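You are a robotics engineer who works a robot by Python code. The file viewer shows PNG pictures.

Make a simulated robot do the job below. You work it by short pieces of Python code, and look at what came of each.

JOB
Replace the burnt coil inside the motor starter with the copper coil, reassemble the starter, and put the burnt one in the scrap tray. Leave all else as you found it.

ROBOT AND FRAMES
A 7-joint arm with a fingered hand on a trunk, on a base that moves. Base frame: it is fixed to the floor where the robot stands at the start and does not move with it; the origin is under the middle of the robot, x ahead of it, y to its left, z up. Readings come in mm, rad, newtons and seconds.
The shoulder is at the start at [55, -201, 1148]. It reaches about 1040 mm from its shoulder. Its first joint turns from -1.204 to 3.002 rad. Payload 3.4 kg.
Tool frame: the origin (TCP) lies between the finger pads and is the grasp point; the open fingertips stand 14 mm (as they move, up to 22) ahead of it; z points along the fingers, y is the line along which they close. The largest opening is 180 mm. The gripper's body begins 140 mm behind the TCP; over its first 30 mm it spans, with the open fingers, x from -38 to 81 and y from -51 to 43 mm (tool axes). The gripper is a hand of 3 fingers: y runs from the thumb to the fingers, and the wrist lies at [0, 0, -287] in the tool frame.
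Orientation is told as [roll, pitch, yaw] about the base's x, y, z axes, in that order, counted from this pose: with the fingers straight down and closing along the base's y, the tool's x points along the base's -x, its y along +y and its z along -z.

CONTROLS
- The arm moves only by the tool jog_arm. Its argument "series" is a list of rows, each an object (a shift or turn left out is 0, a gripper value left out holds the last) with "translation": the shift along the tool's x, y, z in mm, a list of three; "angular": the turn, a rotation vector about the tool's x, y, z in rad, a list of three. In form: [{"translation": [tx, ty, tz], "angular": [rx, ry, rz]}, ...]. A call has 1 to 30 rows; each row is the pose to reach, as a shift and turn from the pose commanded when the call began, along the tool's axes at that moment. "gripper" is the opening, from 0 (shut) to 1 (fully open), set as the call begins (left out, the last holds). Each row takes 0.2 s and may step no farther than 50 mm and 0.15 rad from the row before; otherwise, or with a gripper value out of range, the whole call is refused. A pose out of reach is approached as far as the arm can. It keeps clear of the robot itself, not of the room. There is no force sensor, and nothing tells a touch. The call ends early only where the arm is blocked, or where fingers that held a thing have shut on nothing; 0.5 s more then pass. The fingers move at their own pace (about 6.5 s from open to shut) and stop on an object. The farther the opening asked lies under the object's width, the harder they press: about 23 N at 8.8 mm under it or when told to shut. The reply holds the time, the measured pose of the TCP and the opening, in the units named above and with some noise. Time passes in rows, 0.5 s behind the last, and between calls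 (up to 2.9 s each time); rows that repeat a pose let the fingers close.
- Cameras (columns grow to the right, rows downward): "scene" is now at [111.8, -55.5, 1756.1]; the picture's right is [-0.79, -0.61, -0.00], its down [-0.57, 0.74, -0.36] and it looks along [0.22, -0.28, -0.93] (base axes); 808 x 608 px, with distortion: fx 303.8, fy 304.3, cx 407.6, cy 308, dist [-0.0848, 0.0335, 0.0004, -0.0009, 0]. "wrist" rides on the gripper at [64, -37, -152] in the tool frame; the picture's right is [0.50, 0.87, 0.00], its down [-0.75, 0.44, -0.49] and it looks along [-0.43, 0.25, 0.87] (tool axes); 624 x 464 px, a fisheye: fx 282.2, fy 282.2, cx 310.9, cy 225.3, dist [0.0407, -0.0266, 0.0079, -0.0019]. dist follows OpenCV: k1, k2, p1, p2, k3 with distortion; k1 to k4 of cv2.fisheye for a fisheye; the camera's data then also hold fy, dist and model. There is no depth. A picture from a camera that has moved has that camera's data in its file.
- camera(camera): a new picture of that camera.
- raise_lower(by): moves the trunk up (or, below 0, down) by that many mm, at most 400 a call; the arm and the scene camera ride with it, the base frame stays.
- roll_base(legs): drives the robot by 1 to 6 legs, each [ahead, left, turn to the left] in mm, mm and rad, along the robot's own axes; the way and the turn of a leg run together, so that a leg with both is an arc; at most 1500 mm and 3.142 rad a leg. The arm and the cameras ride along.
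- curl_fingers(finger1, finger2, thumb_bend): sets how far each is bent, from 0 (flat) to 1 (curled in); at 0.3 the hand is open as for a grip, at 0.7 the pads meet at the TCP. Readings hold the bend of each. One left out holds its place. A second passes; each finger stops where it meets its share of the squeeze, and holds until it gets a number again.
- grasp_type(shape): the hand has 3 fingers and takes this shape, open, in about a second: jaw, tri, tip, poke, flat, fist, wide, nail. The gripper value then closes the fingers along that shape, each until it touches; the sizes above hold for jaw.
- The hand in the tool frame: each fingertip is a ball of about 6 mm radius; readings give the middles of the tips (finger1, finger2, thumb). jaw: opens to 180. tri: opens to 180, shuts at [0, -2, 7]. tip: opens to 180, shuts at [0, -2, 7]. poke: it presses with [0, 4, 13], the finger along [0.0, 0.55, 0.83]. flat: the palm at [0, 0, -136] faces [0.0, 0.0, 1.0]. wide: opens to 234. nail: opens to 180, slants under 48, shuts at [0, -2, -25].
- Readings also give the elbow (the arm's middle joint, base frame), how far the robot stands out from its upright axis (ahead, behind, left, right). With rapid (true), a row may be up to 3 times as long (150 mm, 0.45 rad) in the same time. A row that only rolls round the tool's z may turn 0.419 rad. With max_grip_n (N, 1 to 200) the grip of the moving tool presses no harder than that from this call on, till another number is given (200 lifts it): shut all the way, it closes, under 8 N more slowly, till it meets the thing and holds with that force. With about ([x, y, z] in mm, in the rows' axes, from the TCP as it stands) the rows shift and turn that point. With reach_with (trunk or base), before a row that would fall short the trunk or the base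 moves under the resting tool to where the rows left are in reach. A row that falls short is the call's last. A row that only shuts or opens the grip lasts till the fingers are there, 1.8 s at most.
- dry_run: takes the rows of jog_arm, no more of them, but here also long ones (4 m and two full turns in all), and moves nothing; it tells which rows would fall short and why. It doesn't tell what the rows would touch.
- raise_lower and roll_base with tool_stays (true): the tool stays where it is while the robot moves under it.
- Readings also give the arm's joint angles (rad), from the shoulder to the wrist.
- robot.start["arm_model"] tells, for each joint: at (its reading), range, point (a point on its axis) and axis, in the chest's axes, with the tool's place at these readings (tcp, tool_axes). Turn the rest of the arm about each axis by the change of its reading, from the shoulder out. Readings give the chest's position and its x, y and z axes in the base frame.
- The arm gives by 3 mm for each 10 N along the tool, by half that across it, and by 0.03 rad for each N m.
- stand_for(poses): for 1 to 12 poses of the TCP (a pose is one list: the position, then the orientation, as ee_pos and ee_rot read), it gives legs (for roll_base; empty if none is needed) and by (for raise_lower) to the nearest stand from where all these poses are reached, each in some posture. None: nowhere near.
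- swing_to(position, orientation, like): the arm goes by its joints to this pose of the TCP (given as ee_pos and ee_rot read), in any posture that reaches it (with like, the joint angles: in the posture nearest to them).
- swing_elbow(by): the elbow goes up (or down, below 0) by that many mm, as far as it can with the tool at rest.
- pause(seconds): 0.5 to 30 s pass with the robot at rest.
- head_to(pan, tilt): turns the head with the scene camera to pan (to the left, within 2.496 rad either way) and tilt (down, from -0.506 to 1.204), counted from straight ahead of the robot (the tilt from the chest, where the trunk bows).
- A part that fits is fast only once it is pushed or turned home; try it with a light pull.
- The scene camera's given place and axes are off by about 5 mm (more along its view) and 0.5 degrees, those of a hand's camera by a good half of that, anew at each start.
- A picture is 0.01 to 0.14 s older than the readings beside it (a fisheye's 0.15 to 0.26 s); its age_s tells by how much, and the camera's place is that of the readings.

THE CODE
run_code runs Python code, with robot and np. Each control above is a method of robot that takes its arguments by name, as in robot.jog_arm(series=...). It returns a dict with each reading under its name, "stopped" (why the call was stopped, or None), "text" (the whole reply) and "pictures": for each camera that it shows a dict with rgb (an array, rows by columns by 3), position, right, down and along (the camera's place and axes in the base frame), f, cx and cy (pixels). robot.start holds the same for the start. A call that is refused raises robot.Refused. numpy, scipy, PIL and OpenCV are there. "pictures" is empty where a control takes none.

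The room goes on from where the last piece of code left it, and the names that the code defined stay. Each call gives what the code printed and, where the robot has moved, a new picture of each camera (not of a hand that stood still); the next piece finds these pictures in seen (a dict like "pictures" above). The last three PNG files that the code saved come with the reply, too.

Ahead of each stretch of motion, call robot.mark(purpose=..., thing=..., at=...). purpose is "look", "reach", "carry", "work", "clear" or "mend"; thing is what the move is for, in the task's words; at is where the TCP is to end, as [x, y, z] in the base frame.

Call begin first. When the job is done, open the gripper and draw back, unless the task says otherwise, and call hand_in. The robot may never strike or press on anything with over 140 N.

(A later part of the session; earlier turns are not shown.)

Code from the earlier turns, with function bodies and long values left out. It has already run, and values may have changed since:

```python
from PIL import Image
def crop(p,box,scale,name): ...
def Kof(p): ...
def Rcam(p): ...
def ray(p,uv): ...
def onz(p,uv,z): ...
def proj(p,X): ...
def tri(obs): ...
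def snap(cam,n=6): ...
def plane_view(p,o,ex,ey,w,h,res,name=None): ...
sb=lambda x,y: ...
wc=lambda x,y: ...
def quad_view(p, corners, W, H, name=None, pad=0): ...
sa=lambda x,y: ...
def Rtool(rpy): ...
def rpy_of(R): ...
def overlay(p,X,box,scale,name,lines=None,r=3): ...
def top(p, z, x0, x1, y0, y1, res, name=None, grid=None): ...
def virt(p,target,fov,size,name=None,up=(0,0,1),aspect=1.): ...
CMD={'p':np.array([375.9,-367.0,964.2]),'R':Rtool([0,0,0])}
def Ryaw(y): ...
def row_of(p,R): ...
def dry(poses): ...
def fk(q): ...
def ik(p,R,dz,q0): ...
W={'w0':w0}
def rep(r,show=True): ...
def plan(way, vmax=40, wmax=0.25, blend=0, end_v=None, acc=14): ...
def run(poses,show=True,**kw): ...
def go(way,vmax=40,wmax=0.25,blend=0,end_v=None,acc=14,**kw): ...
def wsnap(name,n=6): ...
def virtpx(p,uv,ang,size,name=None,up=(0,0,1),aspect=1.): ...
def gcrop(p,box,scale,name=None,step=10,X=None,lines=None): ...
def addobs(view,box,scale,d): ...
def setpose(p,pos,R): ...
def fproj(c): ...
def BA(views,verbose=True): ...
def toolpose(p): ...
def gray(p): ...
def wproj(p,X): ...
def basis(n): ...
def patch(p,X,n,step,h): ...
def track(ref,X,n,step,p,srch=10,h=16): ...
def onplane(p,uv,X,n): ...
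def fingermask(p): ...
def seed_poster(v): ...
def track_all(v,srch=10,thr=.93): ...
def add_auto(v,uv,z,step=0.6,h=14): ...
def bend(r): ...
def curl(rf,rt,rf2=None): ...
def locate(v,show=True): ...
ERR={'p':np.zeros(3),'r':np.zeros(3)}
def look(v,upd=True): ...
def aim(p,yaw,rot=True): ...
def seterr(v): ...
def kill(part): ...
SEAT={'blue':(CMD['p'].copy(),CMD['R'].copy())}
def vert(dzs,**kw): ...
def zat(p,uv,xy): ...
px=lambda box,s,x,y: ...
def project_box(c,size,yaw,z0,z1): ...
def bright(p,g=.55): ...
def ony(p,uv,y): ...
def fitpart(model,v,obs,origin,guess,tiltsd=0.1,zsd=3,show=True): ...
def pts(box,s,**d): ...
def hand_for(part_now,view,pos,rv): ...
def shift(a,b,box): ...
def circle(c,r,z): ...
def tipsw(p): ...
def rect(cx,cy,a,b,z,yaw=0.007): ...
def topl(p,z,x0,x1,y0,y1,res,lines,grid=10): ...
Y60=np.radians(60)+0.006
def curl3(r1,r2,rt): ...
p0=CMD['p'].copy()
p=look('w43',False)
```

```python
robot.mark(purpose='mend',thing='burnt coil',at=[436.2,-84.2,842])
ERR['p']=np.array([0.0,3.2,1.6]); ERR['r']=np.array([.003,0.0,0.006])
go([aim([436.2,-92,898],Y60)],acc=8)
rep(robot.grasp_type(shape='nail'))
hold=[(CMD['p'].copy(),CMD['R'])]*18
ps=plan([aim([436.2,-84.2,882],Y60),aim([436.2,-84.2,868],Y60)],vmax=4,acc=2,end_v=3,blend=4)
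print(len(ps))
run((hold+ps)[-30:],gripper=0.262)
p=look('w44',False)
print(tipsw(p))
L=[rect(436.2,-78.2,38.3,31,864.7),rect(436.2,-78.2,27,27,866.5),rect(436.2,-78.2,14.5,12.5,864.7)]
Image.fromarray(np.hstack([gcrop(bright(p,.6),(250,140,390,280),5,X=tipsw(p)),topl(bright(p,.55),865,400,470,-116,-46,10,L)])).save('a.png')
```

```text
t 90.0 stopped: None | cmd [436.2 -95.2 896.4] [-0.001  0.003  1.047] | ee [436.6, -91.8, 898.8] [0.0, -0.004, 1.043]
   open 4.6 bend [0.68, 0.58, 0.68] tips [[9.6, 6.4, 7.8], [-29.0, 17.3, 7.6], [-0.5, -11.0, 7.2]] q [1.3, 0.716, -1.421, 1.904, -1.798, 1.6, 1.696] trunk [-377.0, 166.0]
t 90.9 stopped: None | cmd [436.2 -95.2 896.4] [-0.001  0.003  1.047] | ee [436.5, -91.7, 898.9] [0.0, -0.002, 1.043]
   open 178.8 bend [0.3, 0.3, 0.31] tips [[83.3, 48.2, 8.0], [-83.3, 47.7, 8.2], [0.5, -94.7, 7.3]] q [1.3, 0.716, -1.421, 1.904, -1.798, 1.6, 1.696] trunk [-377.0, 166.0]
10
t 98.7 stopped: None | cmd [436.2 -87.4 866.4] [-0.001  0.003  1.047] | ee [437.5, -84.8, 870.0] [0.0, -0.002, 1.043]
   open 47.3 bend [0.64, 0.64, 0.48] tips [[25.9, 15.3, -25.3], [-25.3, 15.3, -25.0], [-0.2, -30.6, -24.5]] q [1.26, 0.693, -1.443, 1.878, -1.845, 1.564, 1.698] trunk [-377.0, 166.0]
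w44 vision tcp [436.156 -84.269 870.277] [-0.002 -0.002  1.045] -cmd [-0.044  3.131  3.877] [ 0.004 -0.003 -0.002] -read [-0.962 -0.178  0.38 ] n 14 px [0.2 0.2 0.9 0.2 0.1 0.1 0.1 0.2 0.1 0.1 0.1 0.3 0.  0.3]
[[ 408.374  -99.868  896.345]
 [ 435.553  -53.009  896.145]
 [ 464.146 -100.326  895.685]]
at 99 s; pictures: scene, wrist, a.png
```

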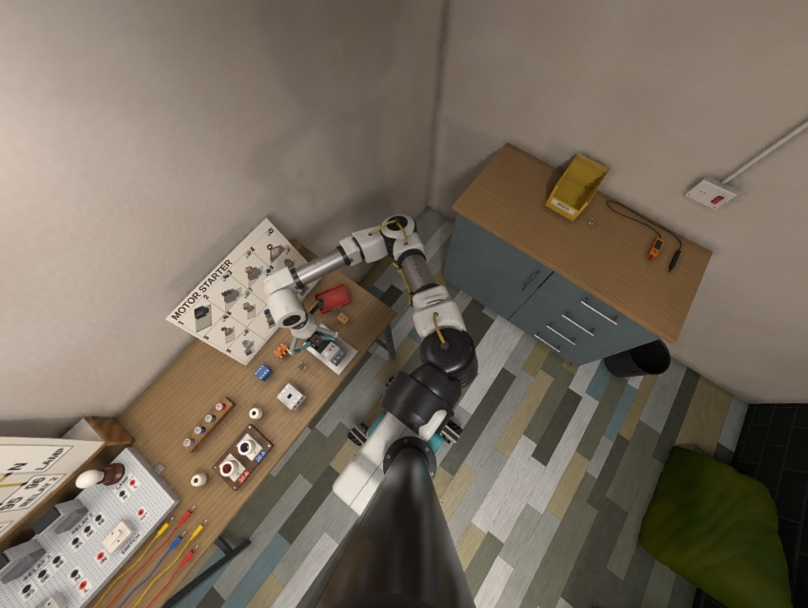

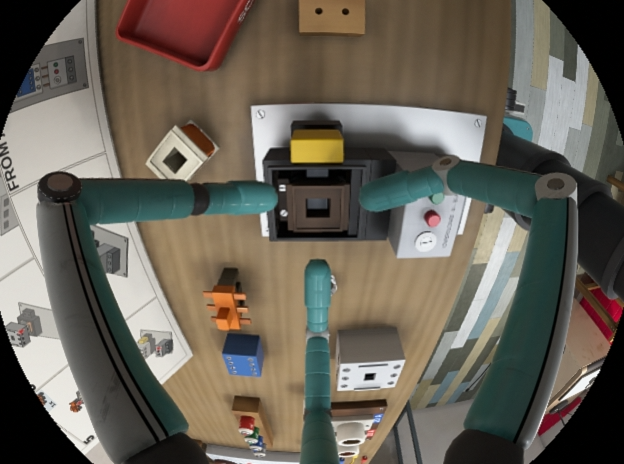

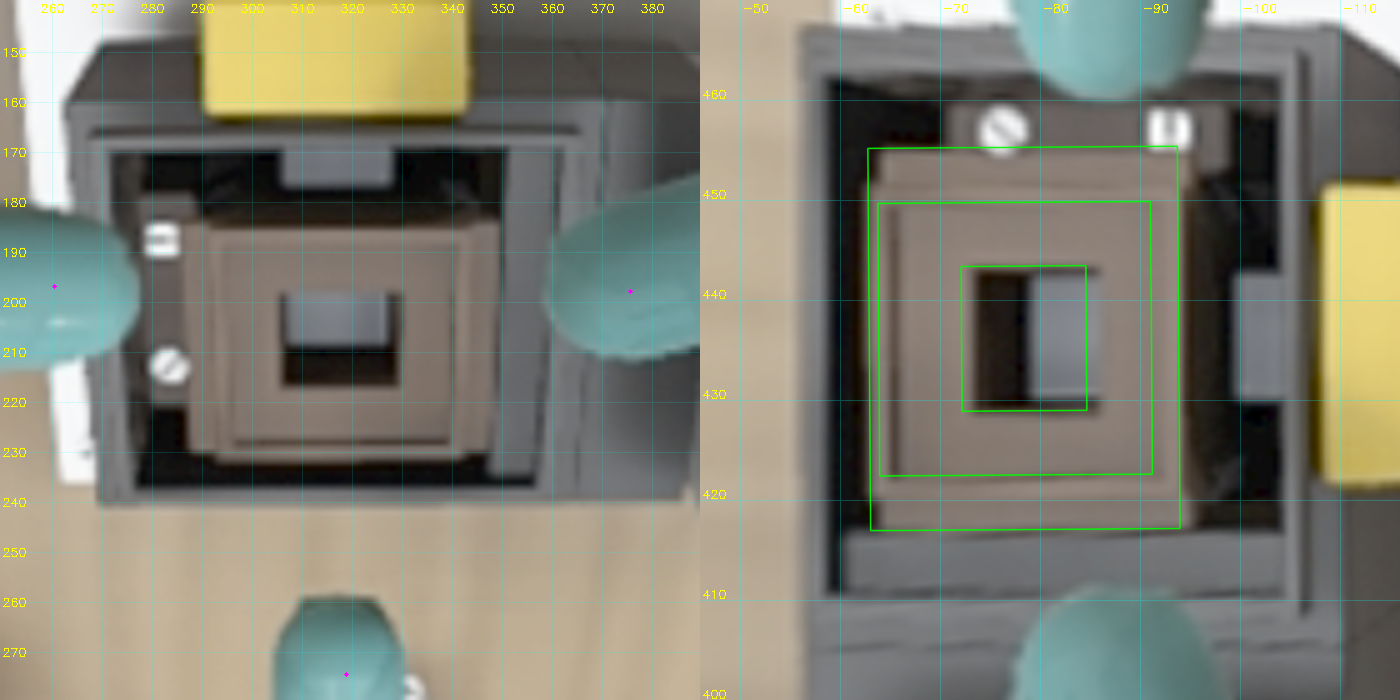

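```python
ERR['r']=np.array([.0035,-0.002,0.002])
robot.mark(purpose='reach',thing='burnt coil',at=[436.0,-85.0,841.3])
run([aim([436.0,-85.0,z],Y60) for z in(863,856,849,844.5,842.3,841.3,841.3,841.3)])
p=look('w45',False)
print(tipsw(p))
Image.fromarray(np.hstack([gcrop(bright(p,.6),(250,140,390,280),5,X=tipsw(p)),topl(bright(p,.55),865,400,470,-116,-46,10,L)])).save('a.png')
```

```text
t 100.3 stopped: None | cmd [436.  -88.2 839.7] [0.    0.004 1.051] | ee [436.0, -84.1, 843.3] [0.001, -0.004, 1.053]
   open 47.3 bend [0.64, 0.64, 0.48] tips [[25.9, 15.3, -25.3], [-25.3, 15.3, -25.0], [-0.2, -30.6, -24.5]] q [1.222, 0.688, -1.463, 1.855, -1.885, 1.525, 1.676] trunk [-377.0, 166.0]
w45 vision tcp [435.923 -84.506 841.828] [ 0.001 -0.     1.055] -cmd [-0.077  3.694  2.128] [ 0.004 -0.002  0.004] -read [-0.614 -0.149 -1.487] n 12 px [0.2 0.1 0.1 0.2 0.9 0.1 0.4 0.2 0.4 0.2 0.3 0.1]
[[ 408.372 -100.376  867.977]
 [ 435.081  -53.249  867.691]
 [ 464.143 -100.277  867.159]]
at 100 s; pictures: scene, wrist, a.png
```

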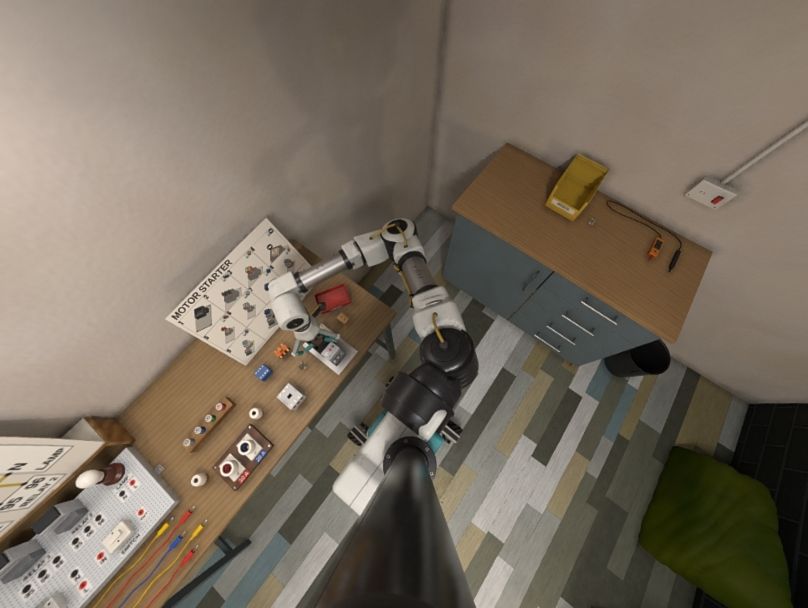

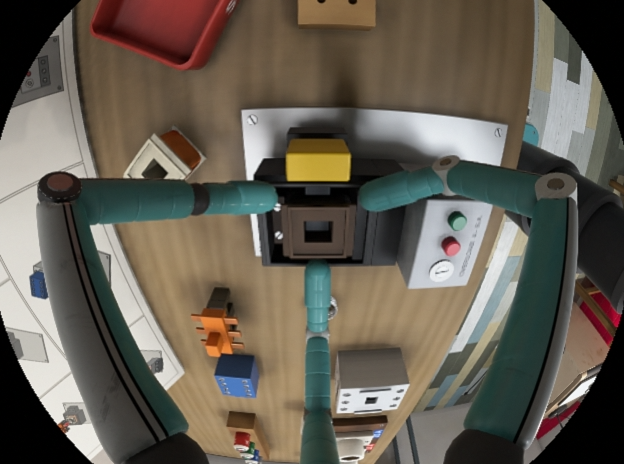

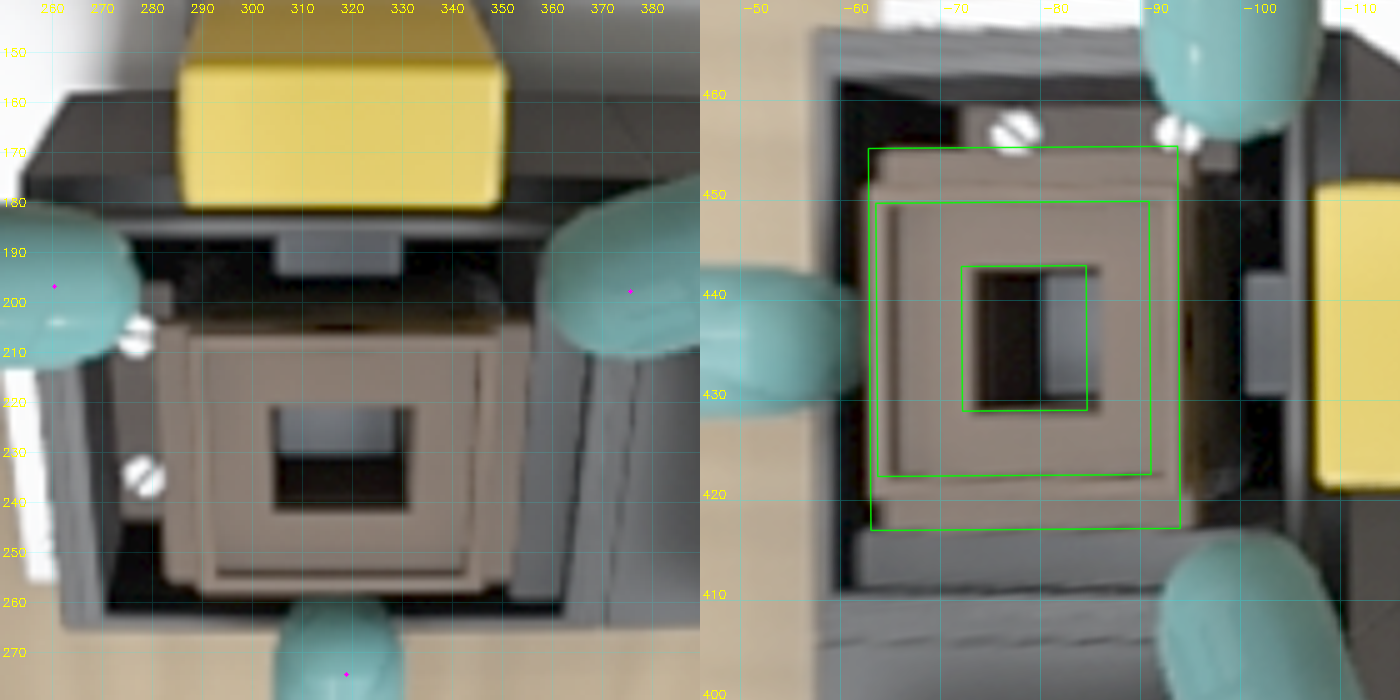

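```python
p0=CMD['p'].copy()
run([(p0+[0,-0.5,-0.5],CMD['R'])]*5,gripper=0.16,max_grip_n=6)
p=look('w46',False)
print(tipsw(p))
Image.fromarray(np.hstack([gcrop(bright(W[v],.6),(255,165,385,285),5.5,X=tipsw(W[v])) for v in('w45','w46')])).save('a.png')
```

```text
t 102.1 stopped: None | cmd [436.  -88.7 839.2] [0.    0.004 1.051] | ee [437.2, -85.5, 843.9] [-0.001, -0.004, 1.053]
   open 37.4 bend [0.67, 0.67, 0.48] tips [[22.3, 10.8, -26.1], [-22.2, 11.8, -24.9], [-0.3, -22.9, -27.3]] q [1.222, 0.689, -1.463, 1.855, -1.885, 1.525, 1.676] trunk [-377.0, 166.0]
w46 vision tcp [436.231 -85.319 841.863] [ 0.    -0.002  1.054] -cmd [0.231 3.381 2.663] [ 0.006 -0.003  0.003] -read [-0.43  -0.132 -1.86 ] n 11 px [0.1 0.  0.  0.2 0.4 0.1 0.4 0.1 0.8 0.2 0.2]
[[ 414.327 -100.301  868.762]
 [ 436.905  -58.529  867.67 ]
 [ 457.761  -97.277  870.001]]
at 102 s; pictures: scene, wrist, a.png
```

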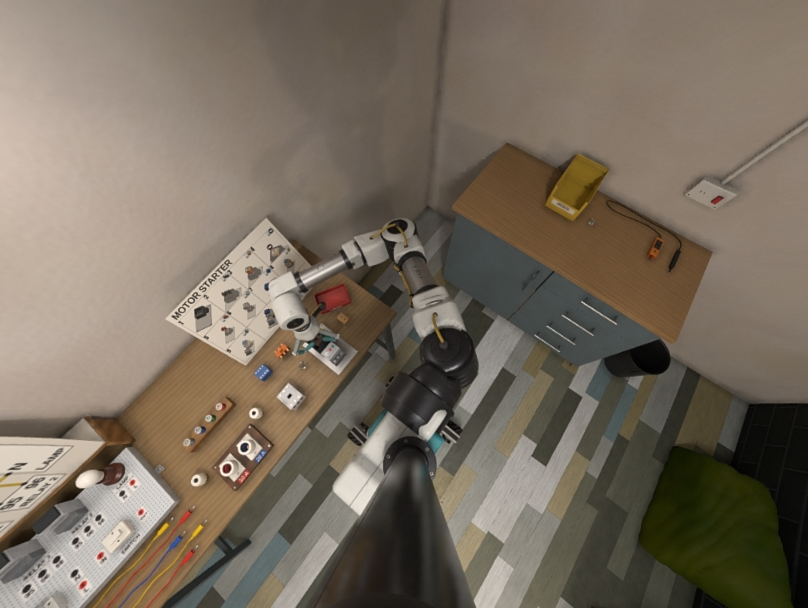

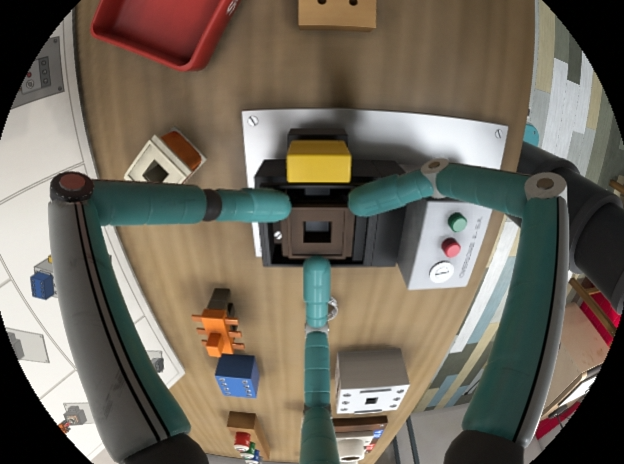

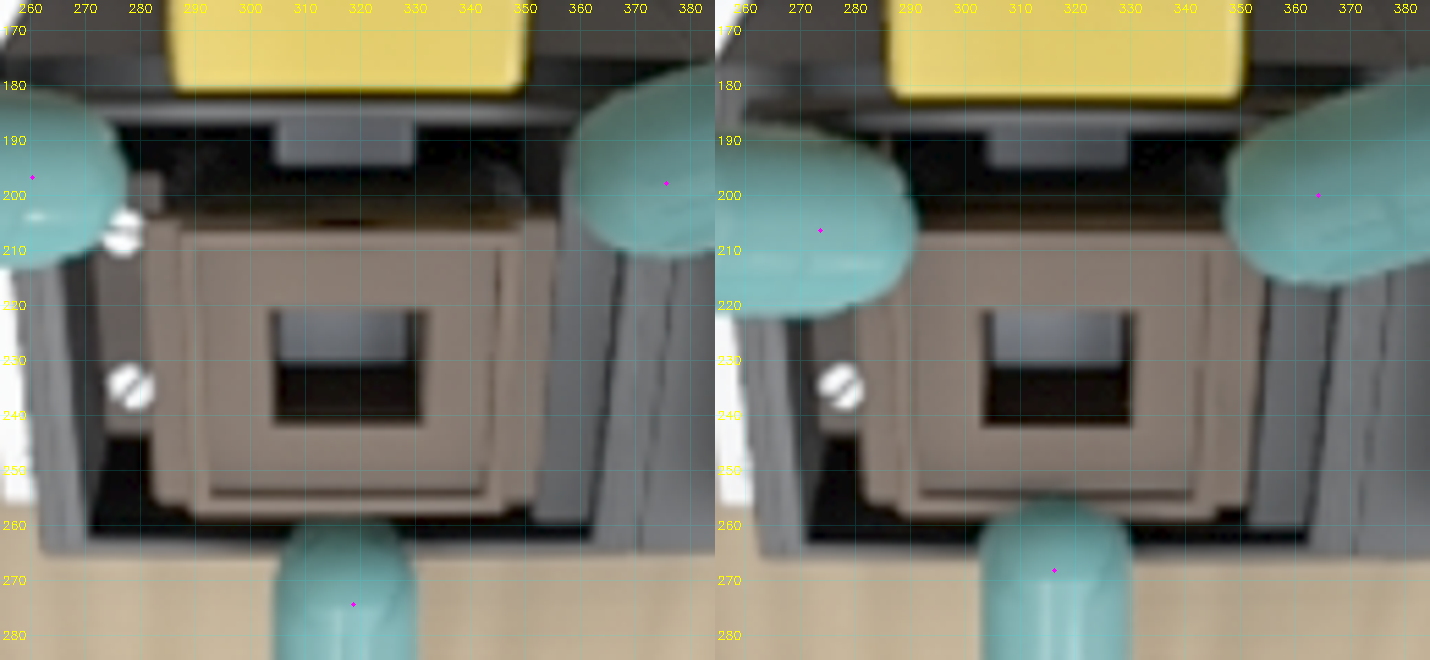

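```python
robot.mark(purpose='mend',thing='burnt coil',at=[436.0,-85.0,839])
vert([0,0,0,0,-1.5,-3,-3,-3],gripper=0.262)
p=look('w47',False)
print(tipsw(p))
Image.fromarray(np.hstack([gcrop(bright(W[v],.6),(255,165,385,285),5.5,X=tipsw(W[v])) for v in('w45','w47')])).save('a.png')
```

```text
t 104.7 stopped: None | cmd [436.  -88.7 836.2] [0.    0.004 1.051] | ee [436.4, -86.3, 841.5] [-0.002, -0.003, 1.052]
   open 47.5 bend [0.64, 0.64, 0.48] tips [[25.9, 14.9, -24.2], [-25.8, 14.6, -25.4], [-0.4, -30.2, -24.2]] q [1.22, 0.689, -1.464, 1.855, -1.892, 1.524, 1.677] trunk [-377.0, 166.0]
w47 vision tcp [436.455 -85.541 840.137] [-0.004 -0.003  1.054] -cmd [0.455 3.159 3.937] [ 0.004 -0.007  0.003] -read [ 0.166  0.156 -0.832] n 11 px [0.1 0.  0.1 0.2 0.9 0.1 0.3 0.3 0.4 0.2 0. ]
[[ 409.104 -101.576  865.046]
 [ 436.351  -54.183  866.386]
 [ 464.278 -100.952  865.327]]
at 105 s; pictures: scene, wrist, a.png
```

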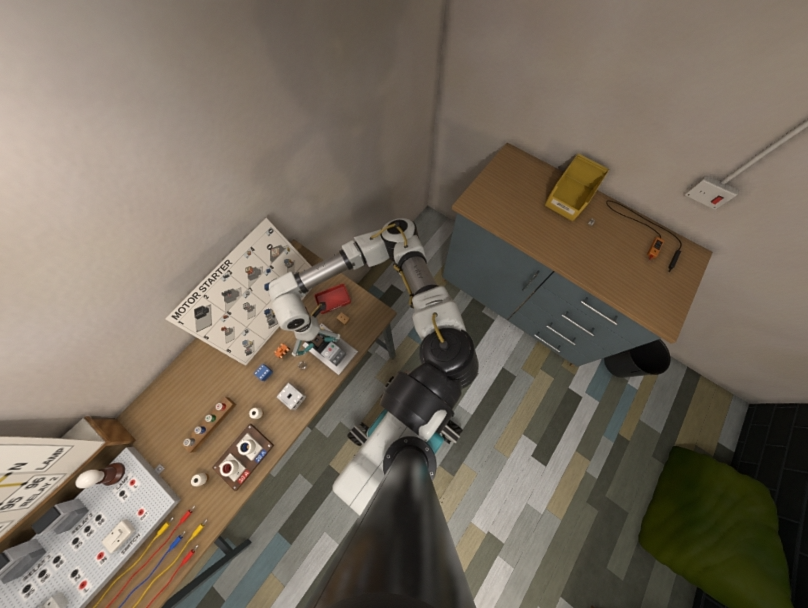

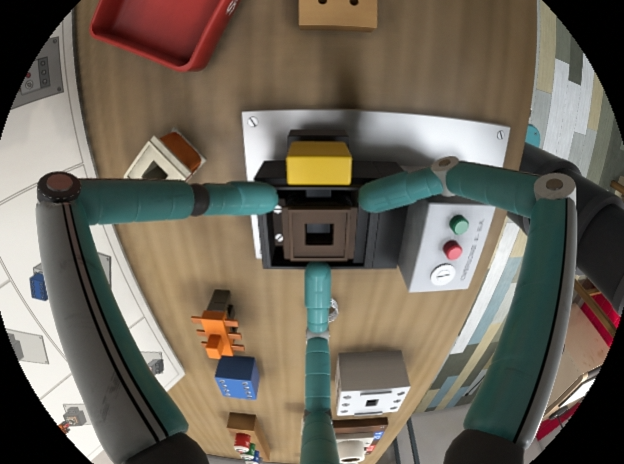

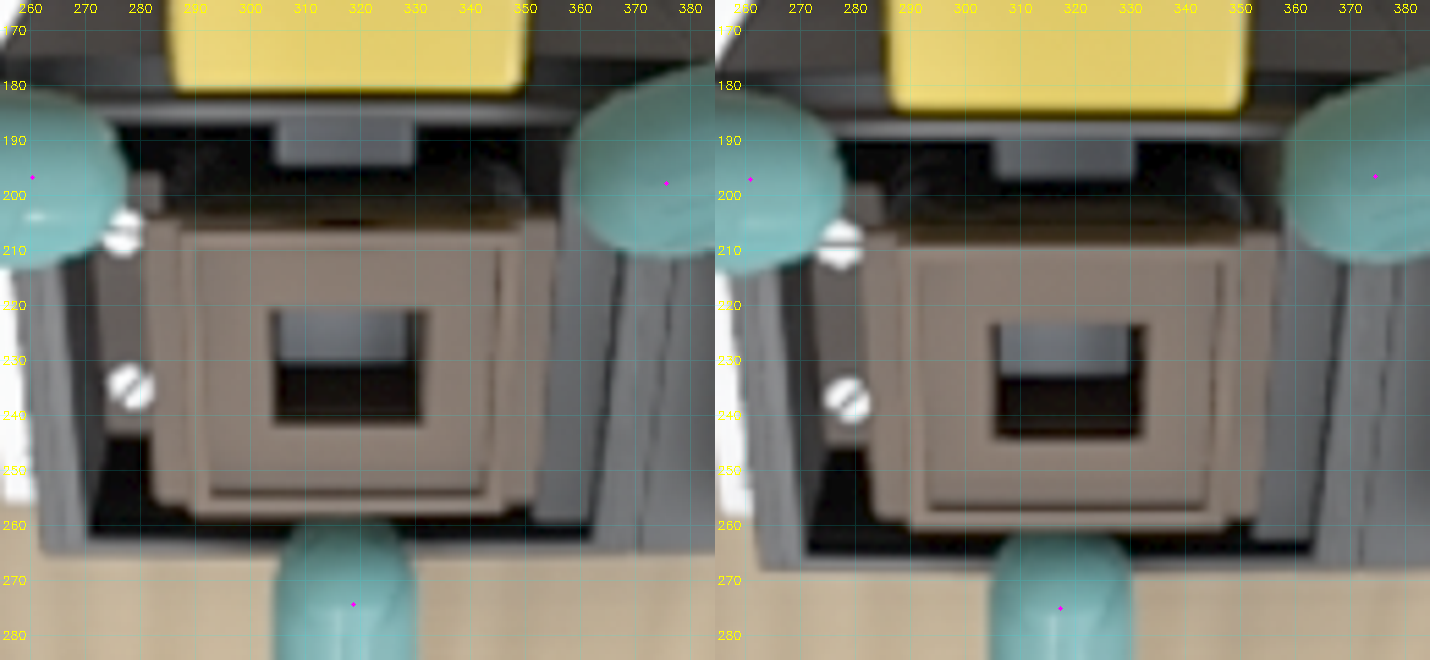

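```python
robot.mark(purpose='reach',thing='burnt coil',at=[436.0,-85.0,840])
vert([0]*5,gripper=0.17,max_grip_n=8)
p=look('w48',False)
print(tipsw(p))
Image.fromarray(np.hstack([gcrop(bright(W[v],.6),(255,165,385,285),5.5,X=tipsw(W[v])) for v in('w47','w48')])).save('a.png')
```

```text
t 106.5 stopped: None | cmd [436.  -88.7 836.2] [0.    0.004 1.051] | ee [435.5, -86.4, 840.2] [0.003, -0.005, 1.053]
   open 38.3 bend [0.67, 0.66, 0.48] tips [[22.4, 11.7, -26.2], [-22.5, 12.7, -25.0], [0.2, -24.0, -25.5]] q [1.216, 0.691, -1.464, 1.854, -1.888, 1.52, 1.674] trunk [-377.0, 166.0]
w48 vision tcp [435.529 -85.763 838.495] [ 0.002 -0.004  1.054] -cmd [-0.471  2.937  2.295] [ 0.008 -0.002  0.003] -read [-0.094  0.09  -1.669] n 10 px [0.1 0.1 0.1 0.3 0.7 0.1 0.4 0.2 0.3 0.4]
[[ 412.82  -100.449  865.484]
 [ 435.597  -58.328  864.467]
 [ 457.796  -98.758  864.779]]
at 107 s; pictures: scene, wrist, a.png
```

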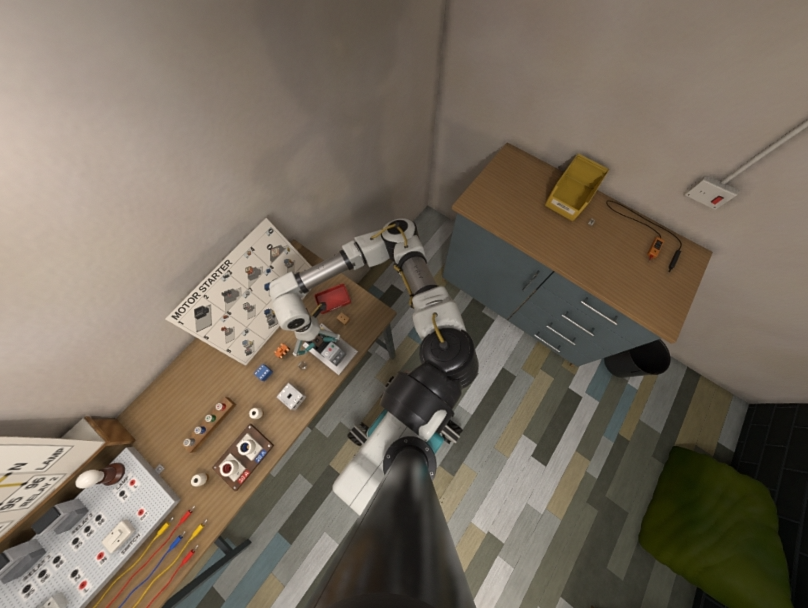

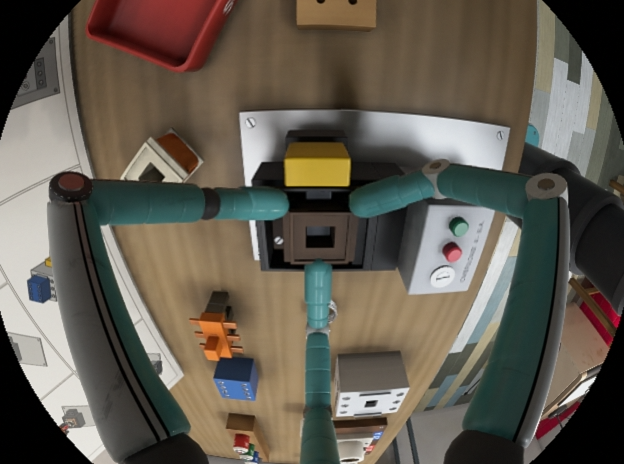

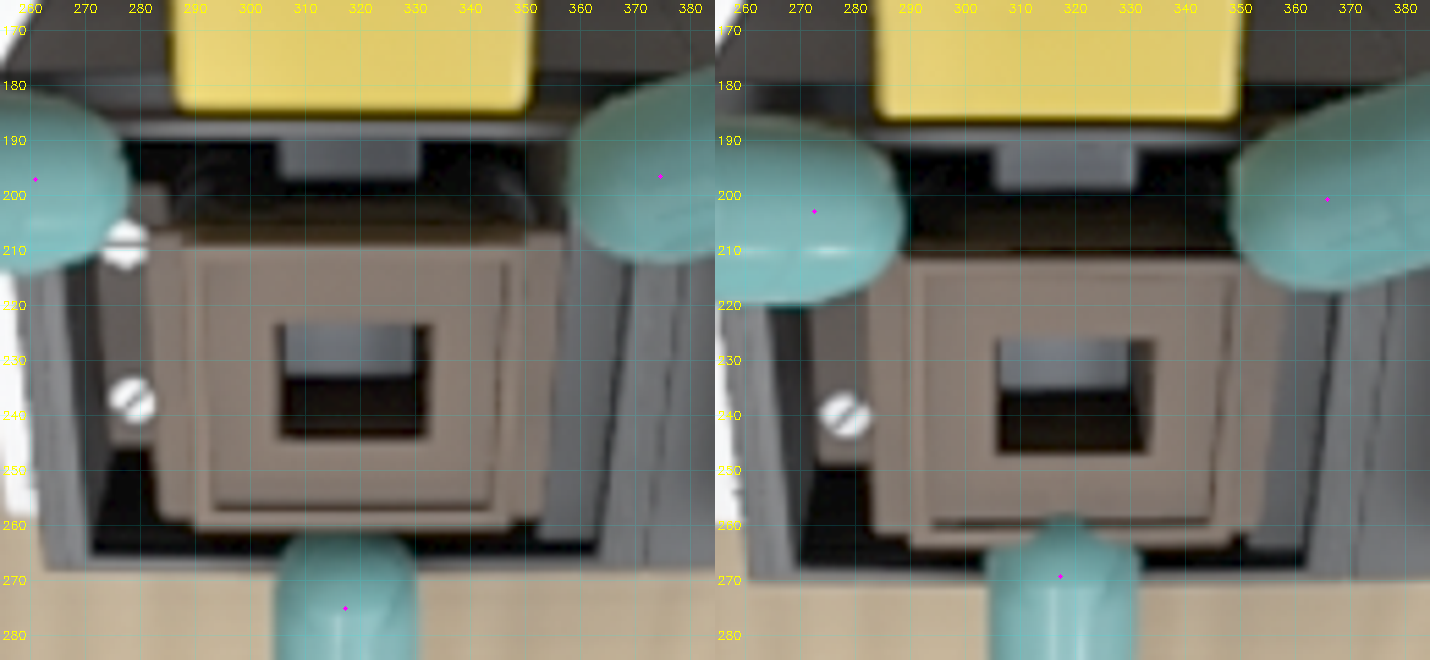

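```python
SEAT['coil']=(CMD['p'].copy(),CMD['R'].copy())
robot.mark(purpose='work',thing='burnt coil',at=[436.2,-85.3,853])
p0=CMD['p'].copy()
run([(p0+[min(d/6,0.8),min(d/10,0.5),d],CMD['R']) for d in(1.5,4,7,10.5,14,14)])
p=look('w49',False)
Image.fromarray(np.hstack([gcrop(bright(W[v],.6),(255,165,385,285),5.5,X=tipsw(W[v])) for v in('w48','w49')])).save('a.png')
```

```text
t 108.1 stopped: None | cmd [436.8 -88.2 850.2] [0.    0.004 1.051] | ee [437.1, -84.7, 854.5] [0.0, -0.004, 1.055]
   open 35.3 bend [0.68, 0.67, 0.48] tips [[20.8, 9.6, -25.2], [-21.3, 11.6, -27.0], [-0.1, -21.5, -27.3]] q [1.234, 0.691, -1.452, 1.866, -1.871, 1.541, 1.679] trunk [-377.0, 166.0]
w49 vision tcp [436.671 -84.153 851.148] [-0.001 -0.002  1.056] -cmd [-0.129  4.047  0.948] [ 0.005 -0.004  0.005] -read [-0.321  0.529 -2.402] n 13 px [0.1 0.1 0.1 0.1 0.2 0.2 0.1 0.3 0.2 0.3 0.3 0.4 0.1]
at 108 s; pictures: scene, wrist, a.png
```

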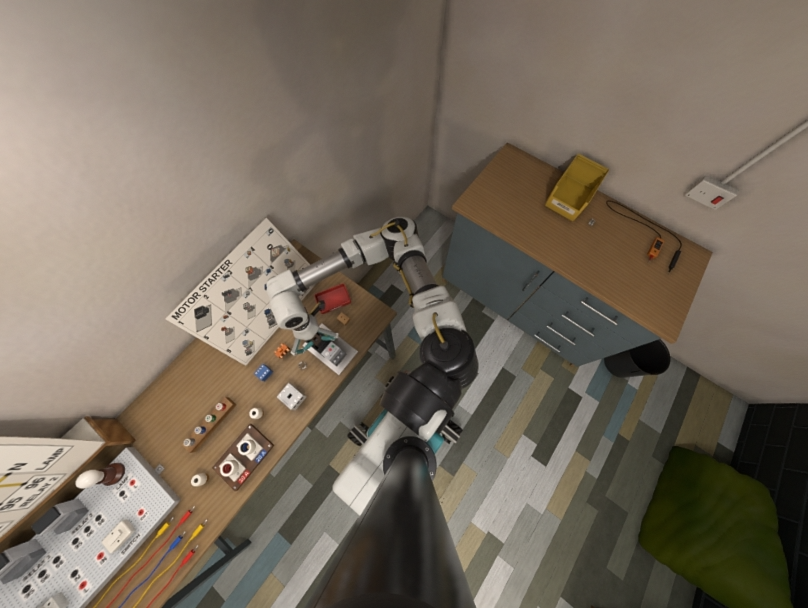

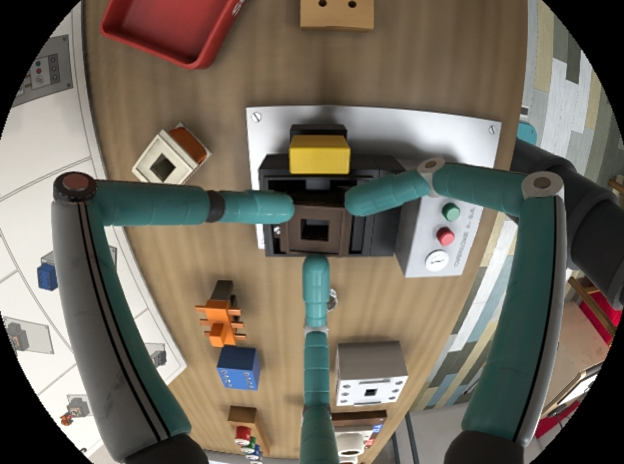

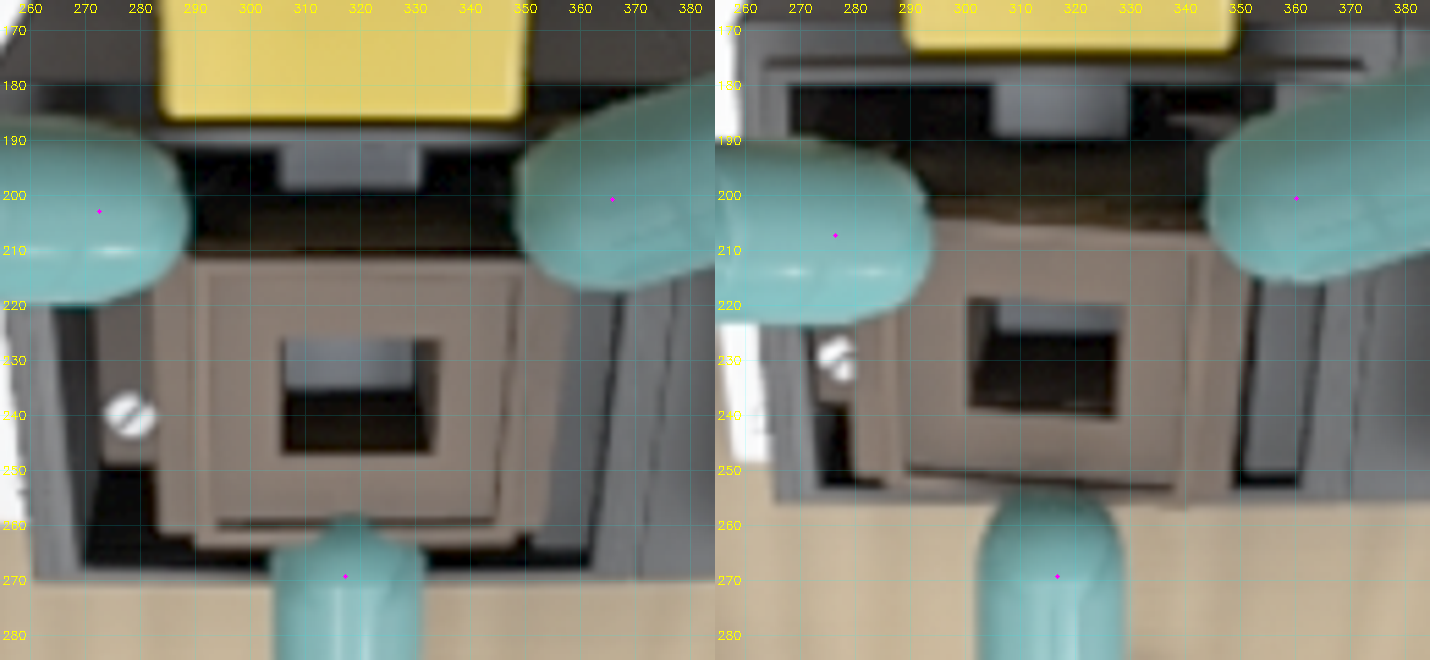

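```python
rep(robot.pause(seconds=0.5))
p=look('w50',False)
Image.fromarray(np.hstack([gcrop(bright(W[v],.55),(255,165,385,285),5.5,X=tipsw(W[v])) for v in('w49','w50')])).save('a.png')
```

```text
t 108.6 stopped: None | cmd [436.8 -88.2 850.2] [0.    0.004 1.051] | ee [437.1, -84.8, 854.7] [0.0, -0.004, 1.055]
   open 35.3 bend [0.68, 0.67, 0.48] tips [[20.8, 9.6, -25.2], [-21.3, 11.6, -27.0], [-0.1, -21.5, -27.3]] q [1.234, 0.691, -1.45, 1.866, -1.869, 1.541, 1.679] trunk [-377.0, 166.0]
w50 vision tcp [436.618 -84.263 852.498] [-0.    -0.002  1.056] -cmd [-0.182  3.937  2.298] [ 0.005 -0.003  0.005] -read [-0.351  0.518 -1.202] n 14 px [0.2 0.1 0.1 0.2 0.2 0.2 0.2 0.1 0.1 0.2 0.2 0.3 0.4 0.2]
at 109 s; pictures: scene, wrist, a.png
```

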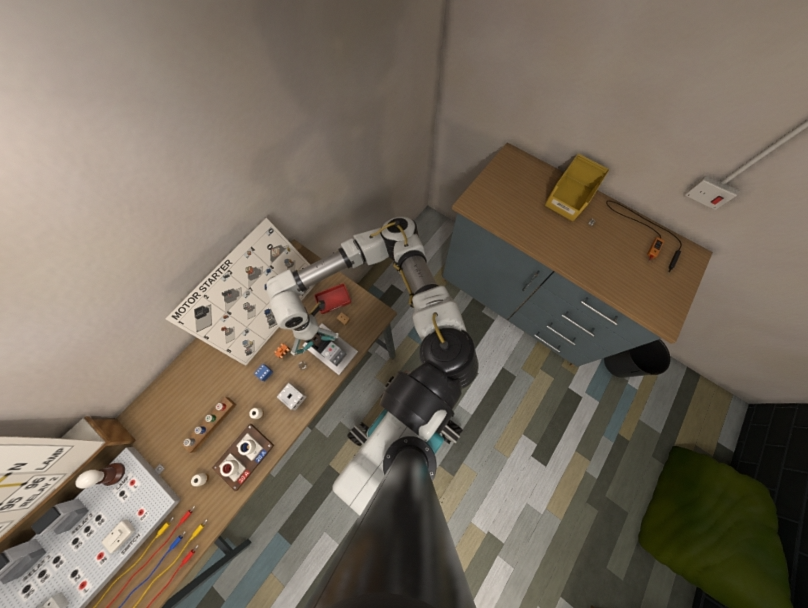

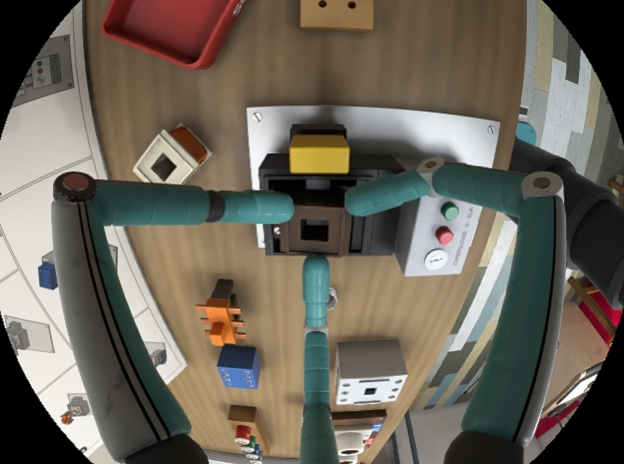

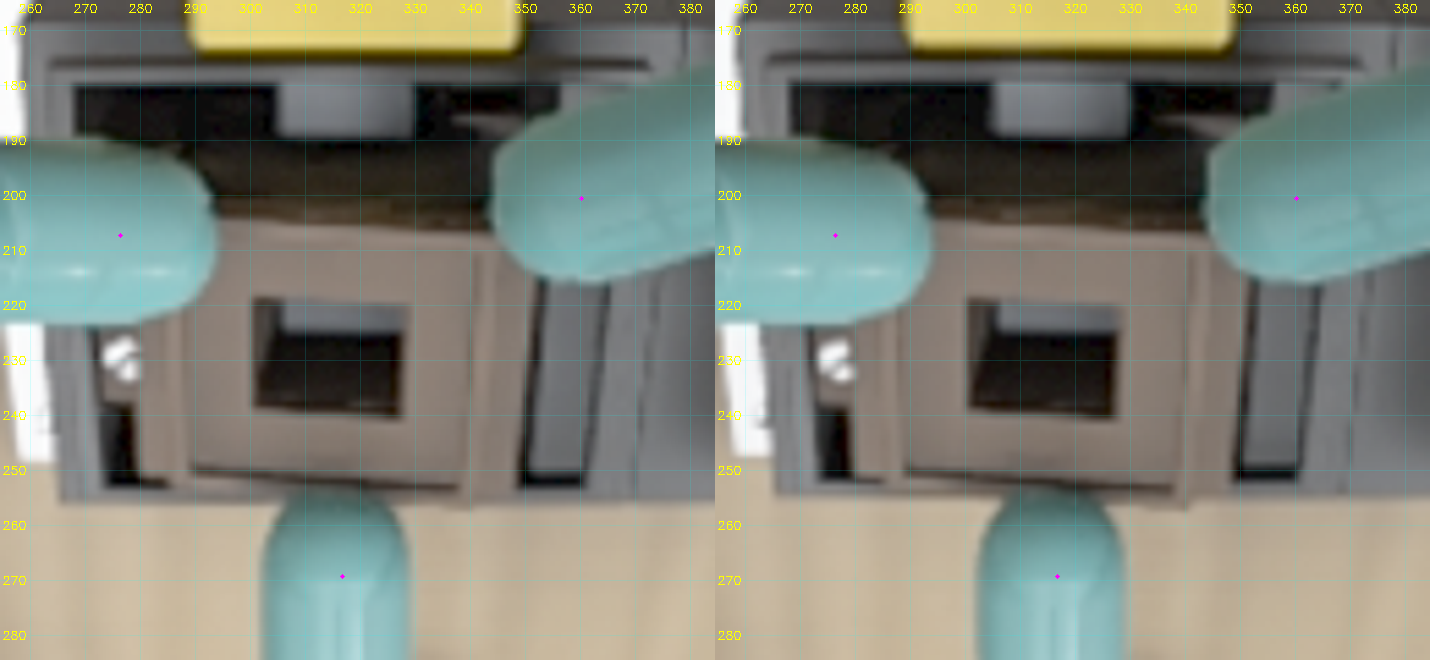

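```python
COIL={}
for n,sx,sy in(('BR',1,-1),('FR',-1,-1),('FL',-1,1),('BL',1,1)):
    COIL['h'+n]=(sx*7.3,sy*6.25,0);COIL['i'+n]=(sx*13.5,sy*13.5,1.8);COIL['o'+n]=(sx*15.5,sy*15.5,1.8);COIL['f'+n]=(sx*19.2,sy*15.5,0)
COIL['tsL']=(22.5,9,-15);COIL['tsR']=(22.5,-9,-15)
Z3=np.zeros(3)
bb=(255-130,165)
o47=pts(bb,5.5,hBR=(991,323),hFR=(1148,323),hFL=(1144,440),hBL=(993,439),iBL=(926,511),iFL=(1208,512),iFR=(1226,261),oFL=(1226,531),fBL=(873,520),fFL=(1261,520),tsL=(846,400),tsR=(840,245))
x47=fitpart(COIL,'w47',o47,Z3,[436,-79,864.7])
o48=pts(bb,5.5,hBR=(995,338),hFR=(1157,339),hFL=(1151,456),hBL=(996,454),iBL=(931,528),iFL=(1212,527),iFR=(1233,277),oFL=(1233,549),fBL=(873,533),fFL=(1258,533),tsL=(846,415))
x48=fitpart(COIL,'w48',o48,Z3,[436,-79,864.7])
o50=pts(bb,5.5,hBR=(966,296),hFR=(1121,302),hFL=(1116,419),hBL=(966,407),iBL=(905,472),iFL=(1172,491),iFR=(1193,250),oFL=(1190,510),fBL=(851,478),fFL=(1229,497),tsL=(836,360))
x50=fitpart(COIL,'w50',o50,Z3,[436,-79,873],tiltsd=.3,zsd=6)
print(tipsw(W['w50']))
virt(bright(W['w50'],.4),[436,-84,866],75,1000,'a.png',up=(0,-1,0));
s=snap('scene',6); virt(bright(s,.6),[436,-78,870],120,700,'b.png');
```

```text
w47 pos [435.751 -79.665 864.274] rot [ 0.078 -0.036 -0.004] sd [0.085 0.34  0.56  0.013 0.01  0.006] res [0.3 0.3 0.1 0.5 1.2 0.5 1.  0.3 0.8 0.4 0.6 1.3]
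w48 pos [434.505 -79.588 864.735] rot [ 0.057 -0.04  -0.02 ] sd [0.09  0.46  0.75  0.018 0.011 0.007] res [0.6 0.1 0.4 0.3 0.4 0.5 0.5 1.1 0.7 0.8 1.8]
w50 pos [438.575 -78.639 872.247] rot [ 0.018  0.048 -0.021] sd [0.081 0.44  0.758 0.018 0.011 0.006] res [0.3 0.3 0.6 0.4 1.  0.1 0.8 0.4 0.5 0.7 1.4]
[[416.516 -98.564 878.496]
 [436.95  -58.347 880.393]
 [456.842 -95.649 880.651]]
at 109 s; pictures: a.png, b.png
```

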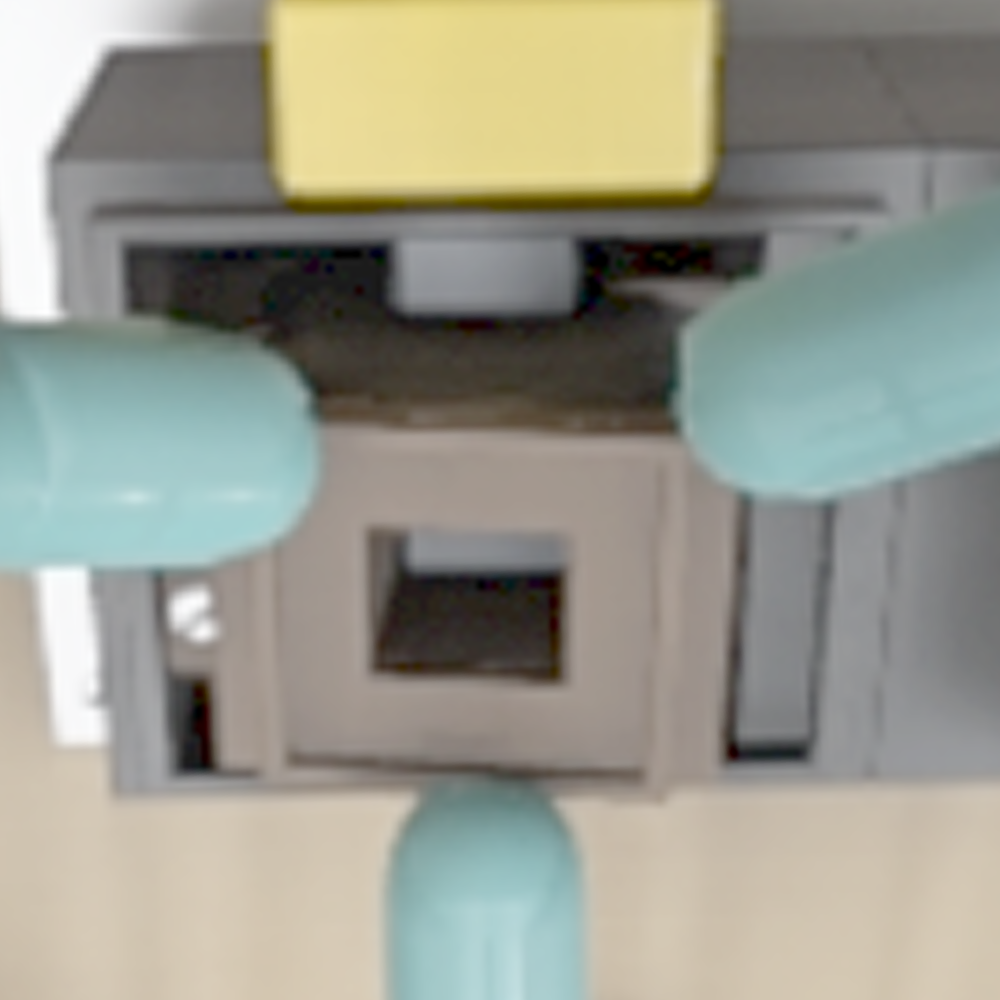

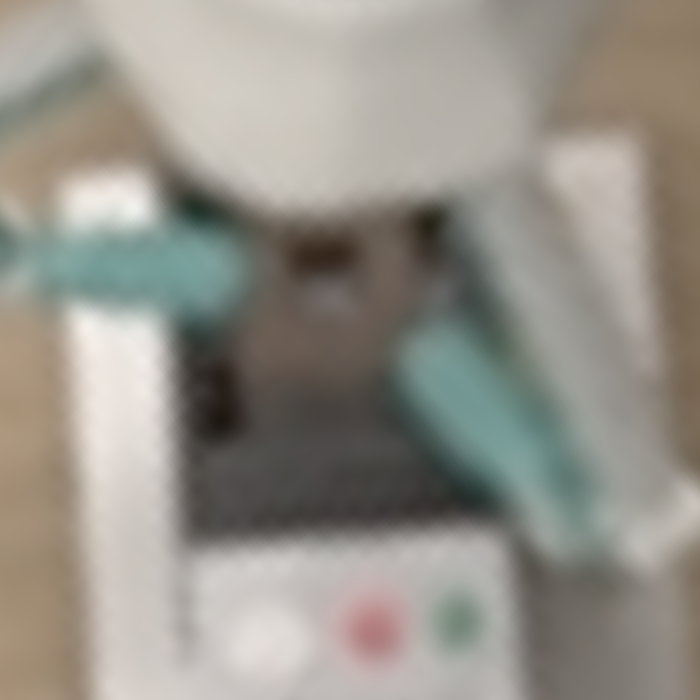

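```python
seterr('w50')
xn=np.array([438.5,-78.7,872.3,0,0.045,-0.01])
a1=aim(*hand_for(xn,'w50',[436.8,-78.6,878],[0,0,0]))
robot.mark(purpose='work',thing='burnt coil',at=[436,-84.3,872])
ps=plan([a1,(a1[0]+[0,0,14],a1[1])],vmax=4,wmax=.03,acc=1.6,end_v=3)
print(len(ps)); run(ps)
p=look('w51',False)
Image.fromarray(np.hstack([gcrop(bright(W[v],.5),(255,155,385,275),5.5,X=tipsw(W[v])) for v in('w50','w51')])).save('a.png')
```

```text
ERR {'p': array([-0.182,  3.937,  2.298]), 'r': array([ 0.005, -0.003,  0.005])}
7
t 110.5 stopped: None | cmd [436.048 -88.114 869.837] [-0.039 -0.018  1.062] | ee [436.4, -87.0, 873.0] [-0.039, -0.021, 1.064]
   open 35.4 bend [0.68, 0.67, 0.48] tips [[21.0, 9.7, -25.9], [-22.3, 11.0, -26.2], [-0.1, -21.5, -27.3]] q [1.271, 0.705, -1.452, 1.925, -1.88, 1.555, 1.712] trunk [-377.0, 166.0]
w51 vision tcp [435.329 -85.491 871.333] [-0.043 -0.021  1.067] -cmd [-0.719  2.623  1.497] [ 0.001 -0.005  0.005] -read [-0.327  0.926 -1.759] n 18 px [0.2 0.2 0.2 0.2 0.8 0.1 0.1 0.1 0.  0.7 0.2 0.  0.2 0.1 0.2 0.2 0.3 0.1]
at 110 s; pictures: scene, wrist, a.png
```

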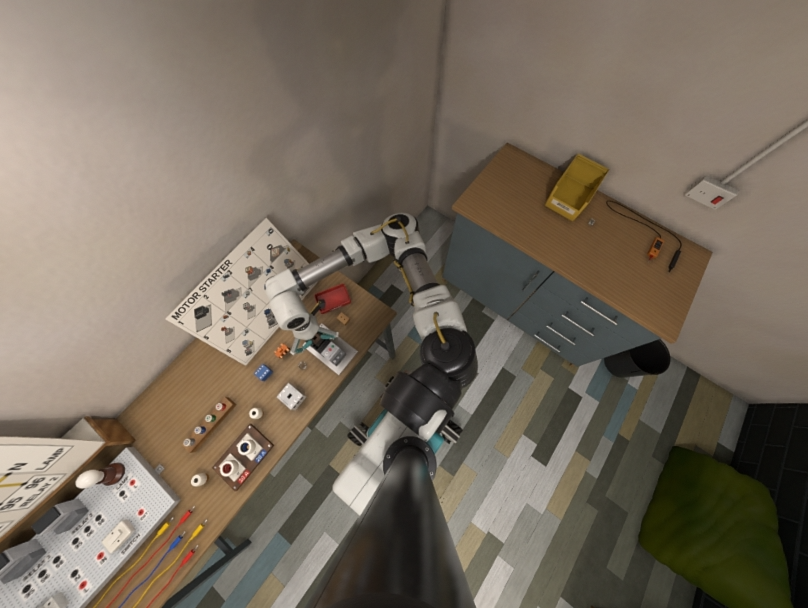

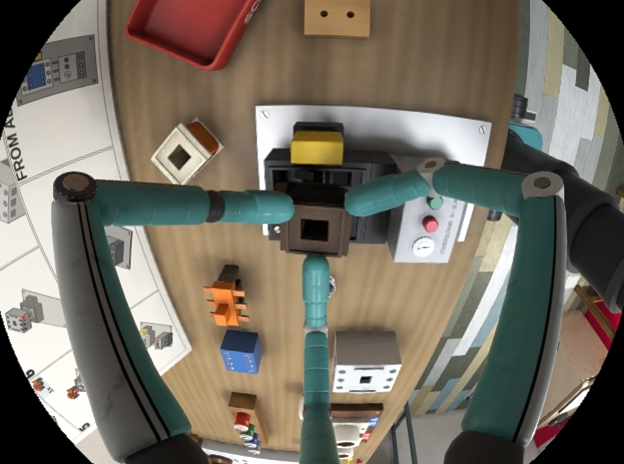

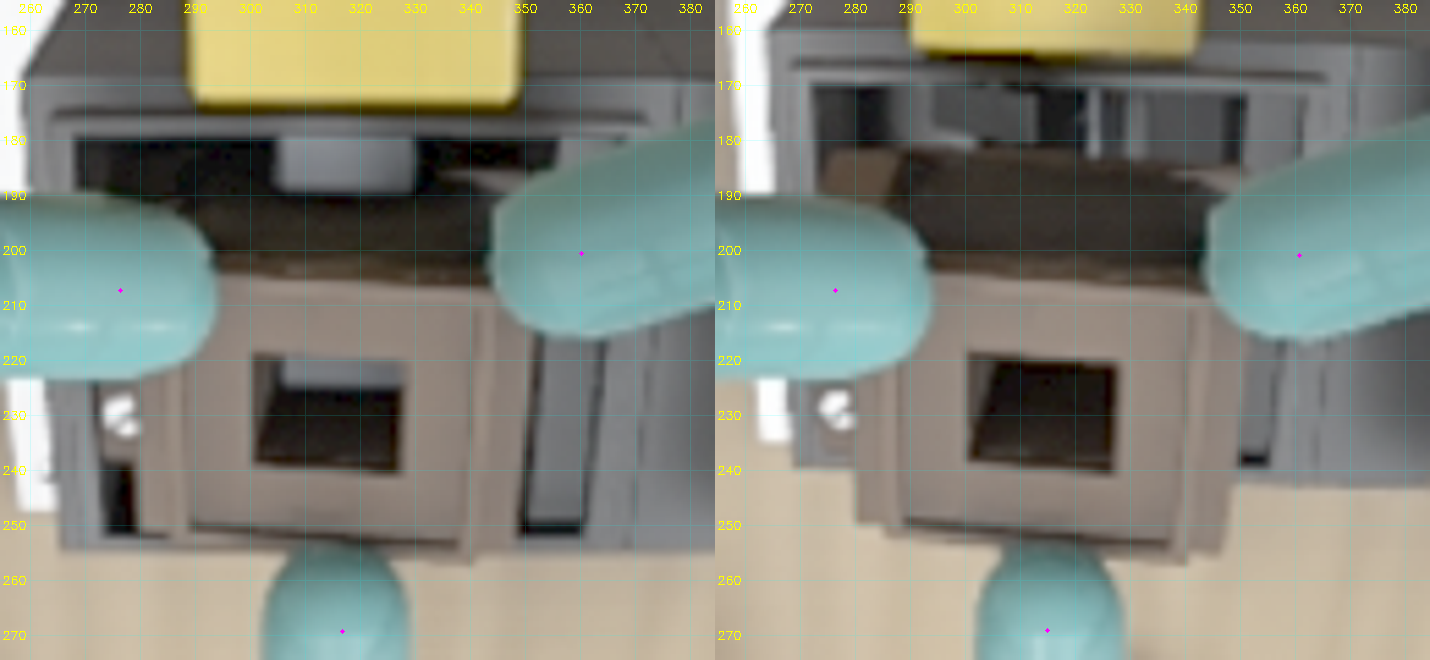

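```python
p=wsnap('w51b',16); locate('w51b')
virt(bright(p,.4),[436,-88,860],90,1100,'a.png',up=(0,-1,0));
s=snap('scene',10); virt(bright(s,.5),[436,-78,870],120,700,'b.png');
```

```text
w51b vision tcp [435.33  -85.491 871.334] [-0.043 -0.021  1.067] -cmd [-0.718  2.623  1.497] [ 0.001 -0.005  0.005] -read [-0.327  0.926 -1.759] n 18 px [0.2 0.2 0.2 0.2 0.8 0.1 0.  0.1 0.  0.7 0.2 0.  0.2 0.1 0.2 0.2 0.3 0.1]
at 110 s; pictures: a.png, b.png
```

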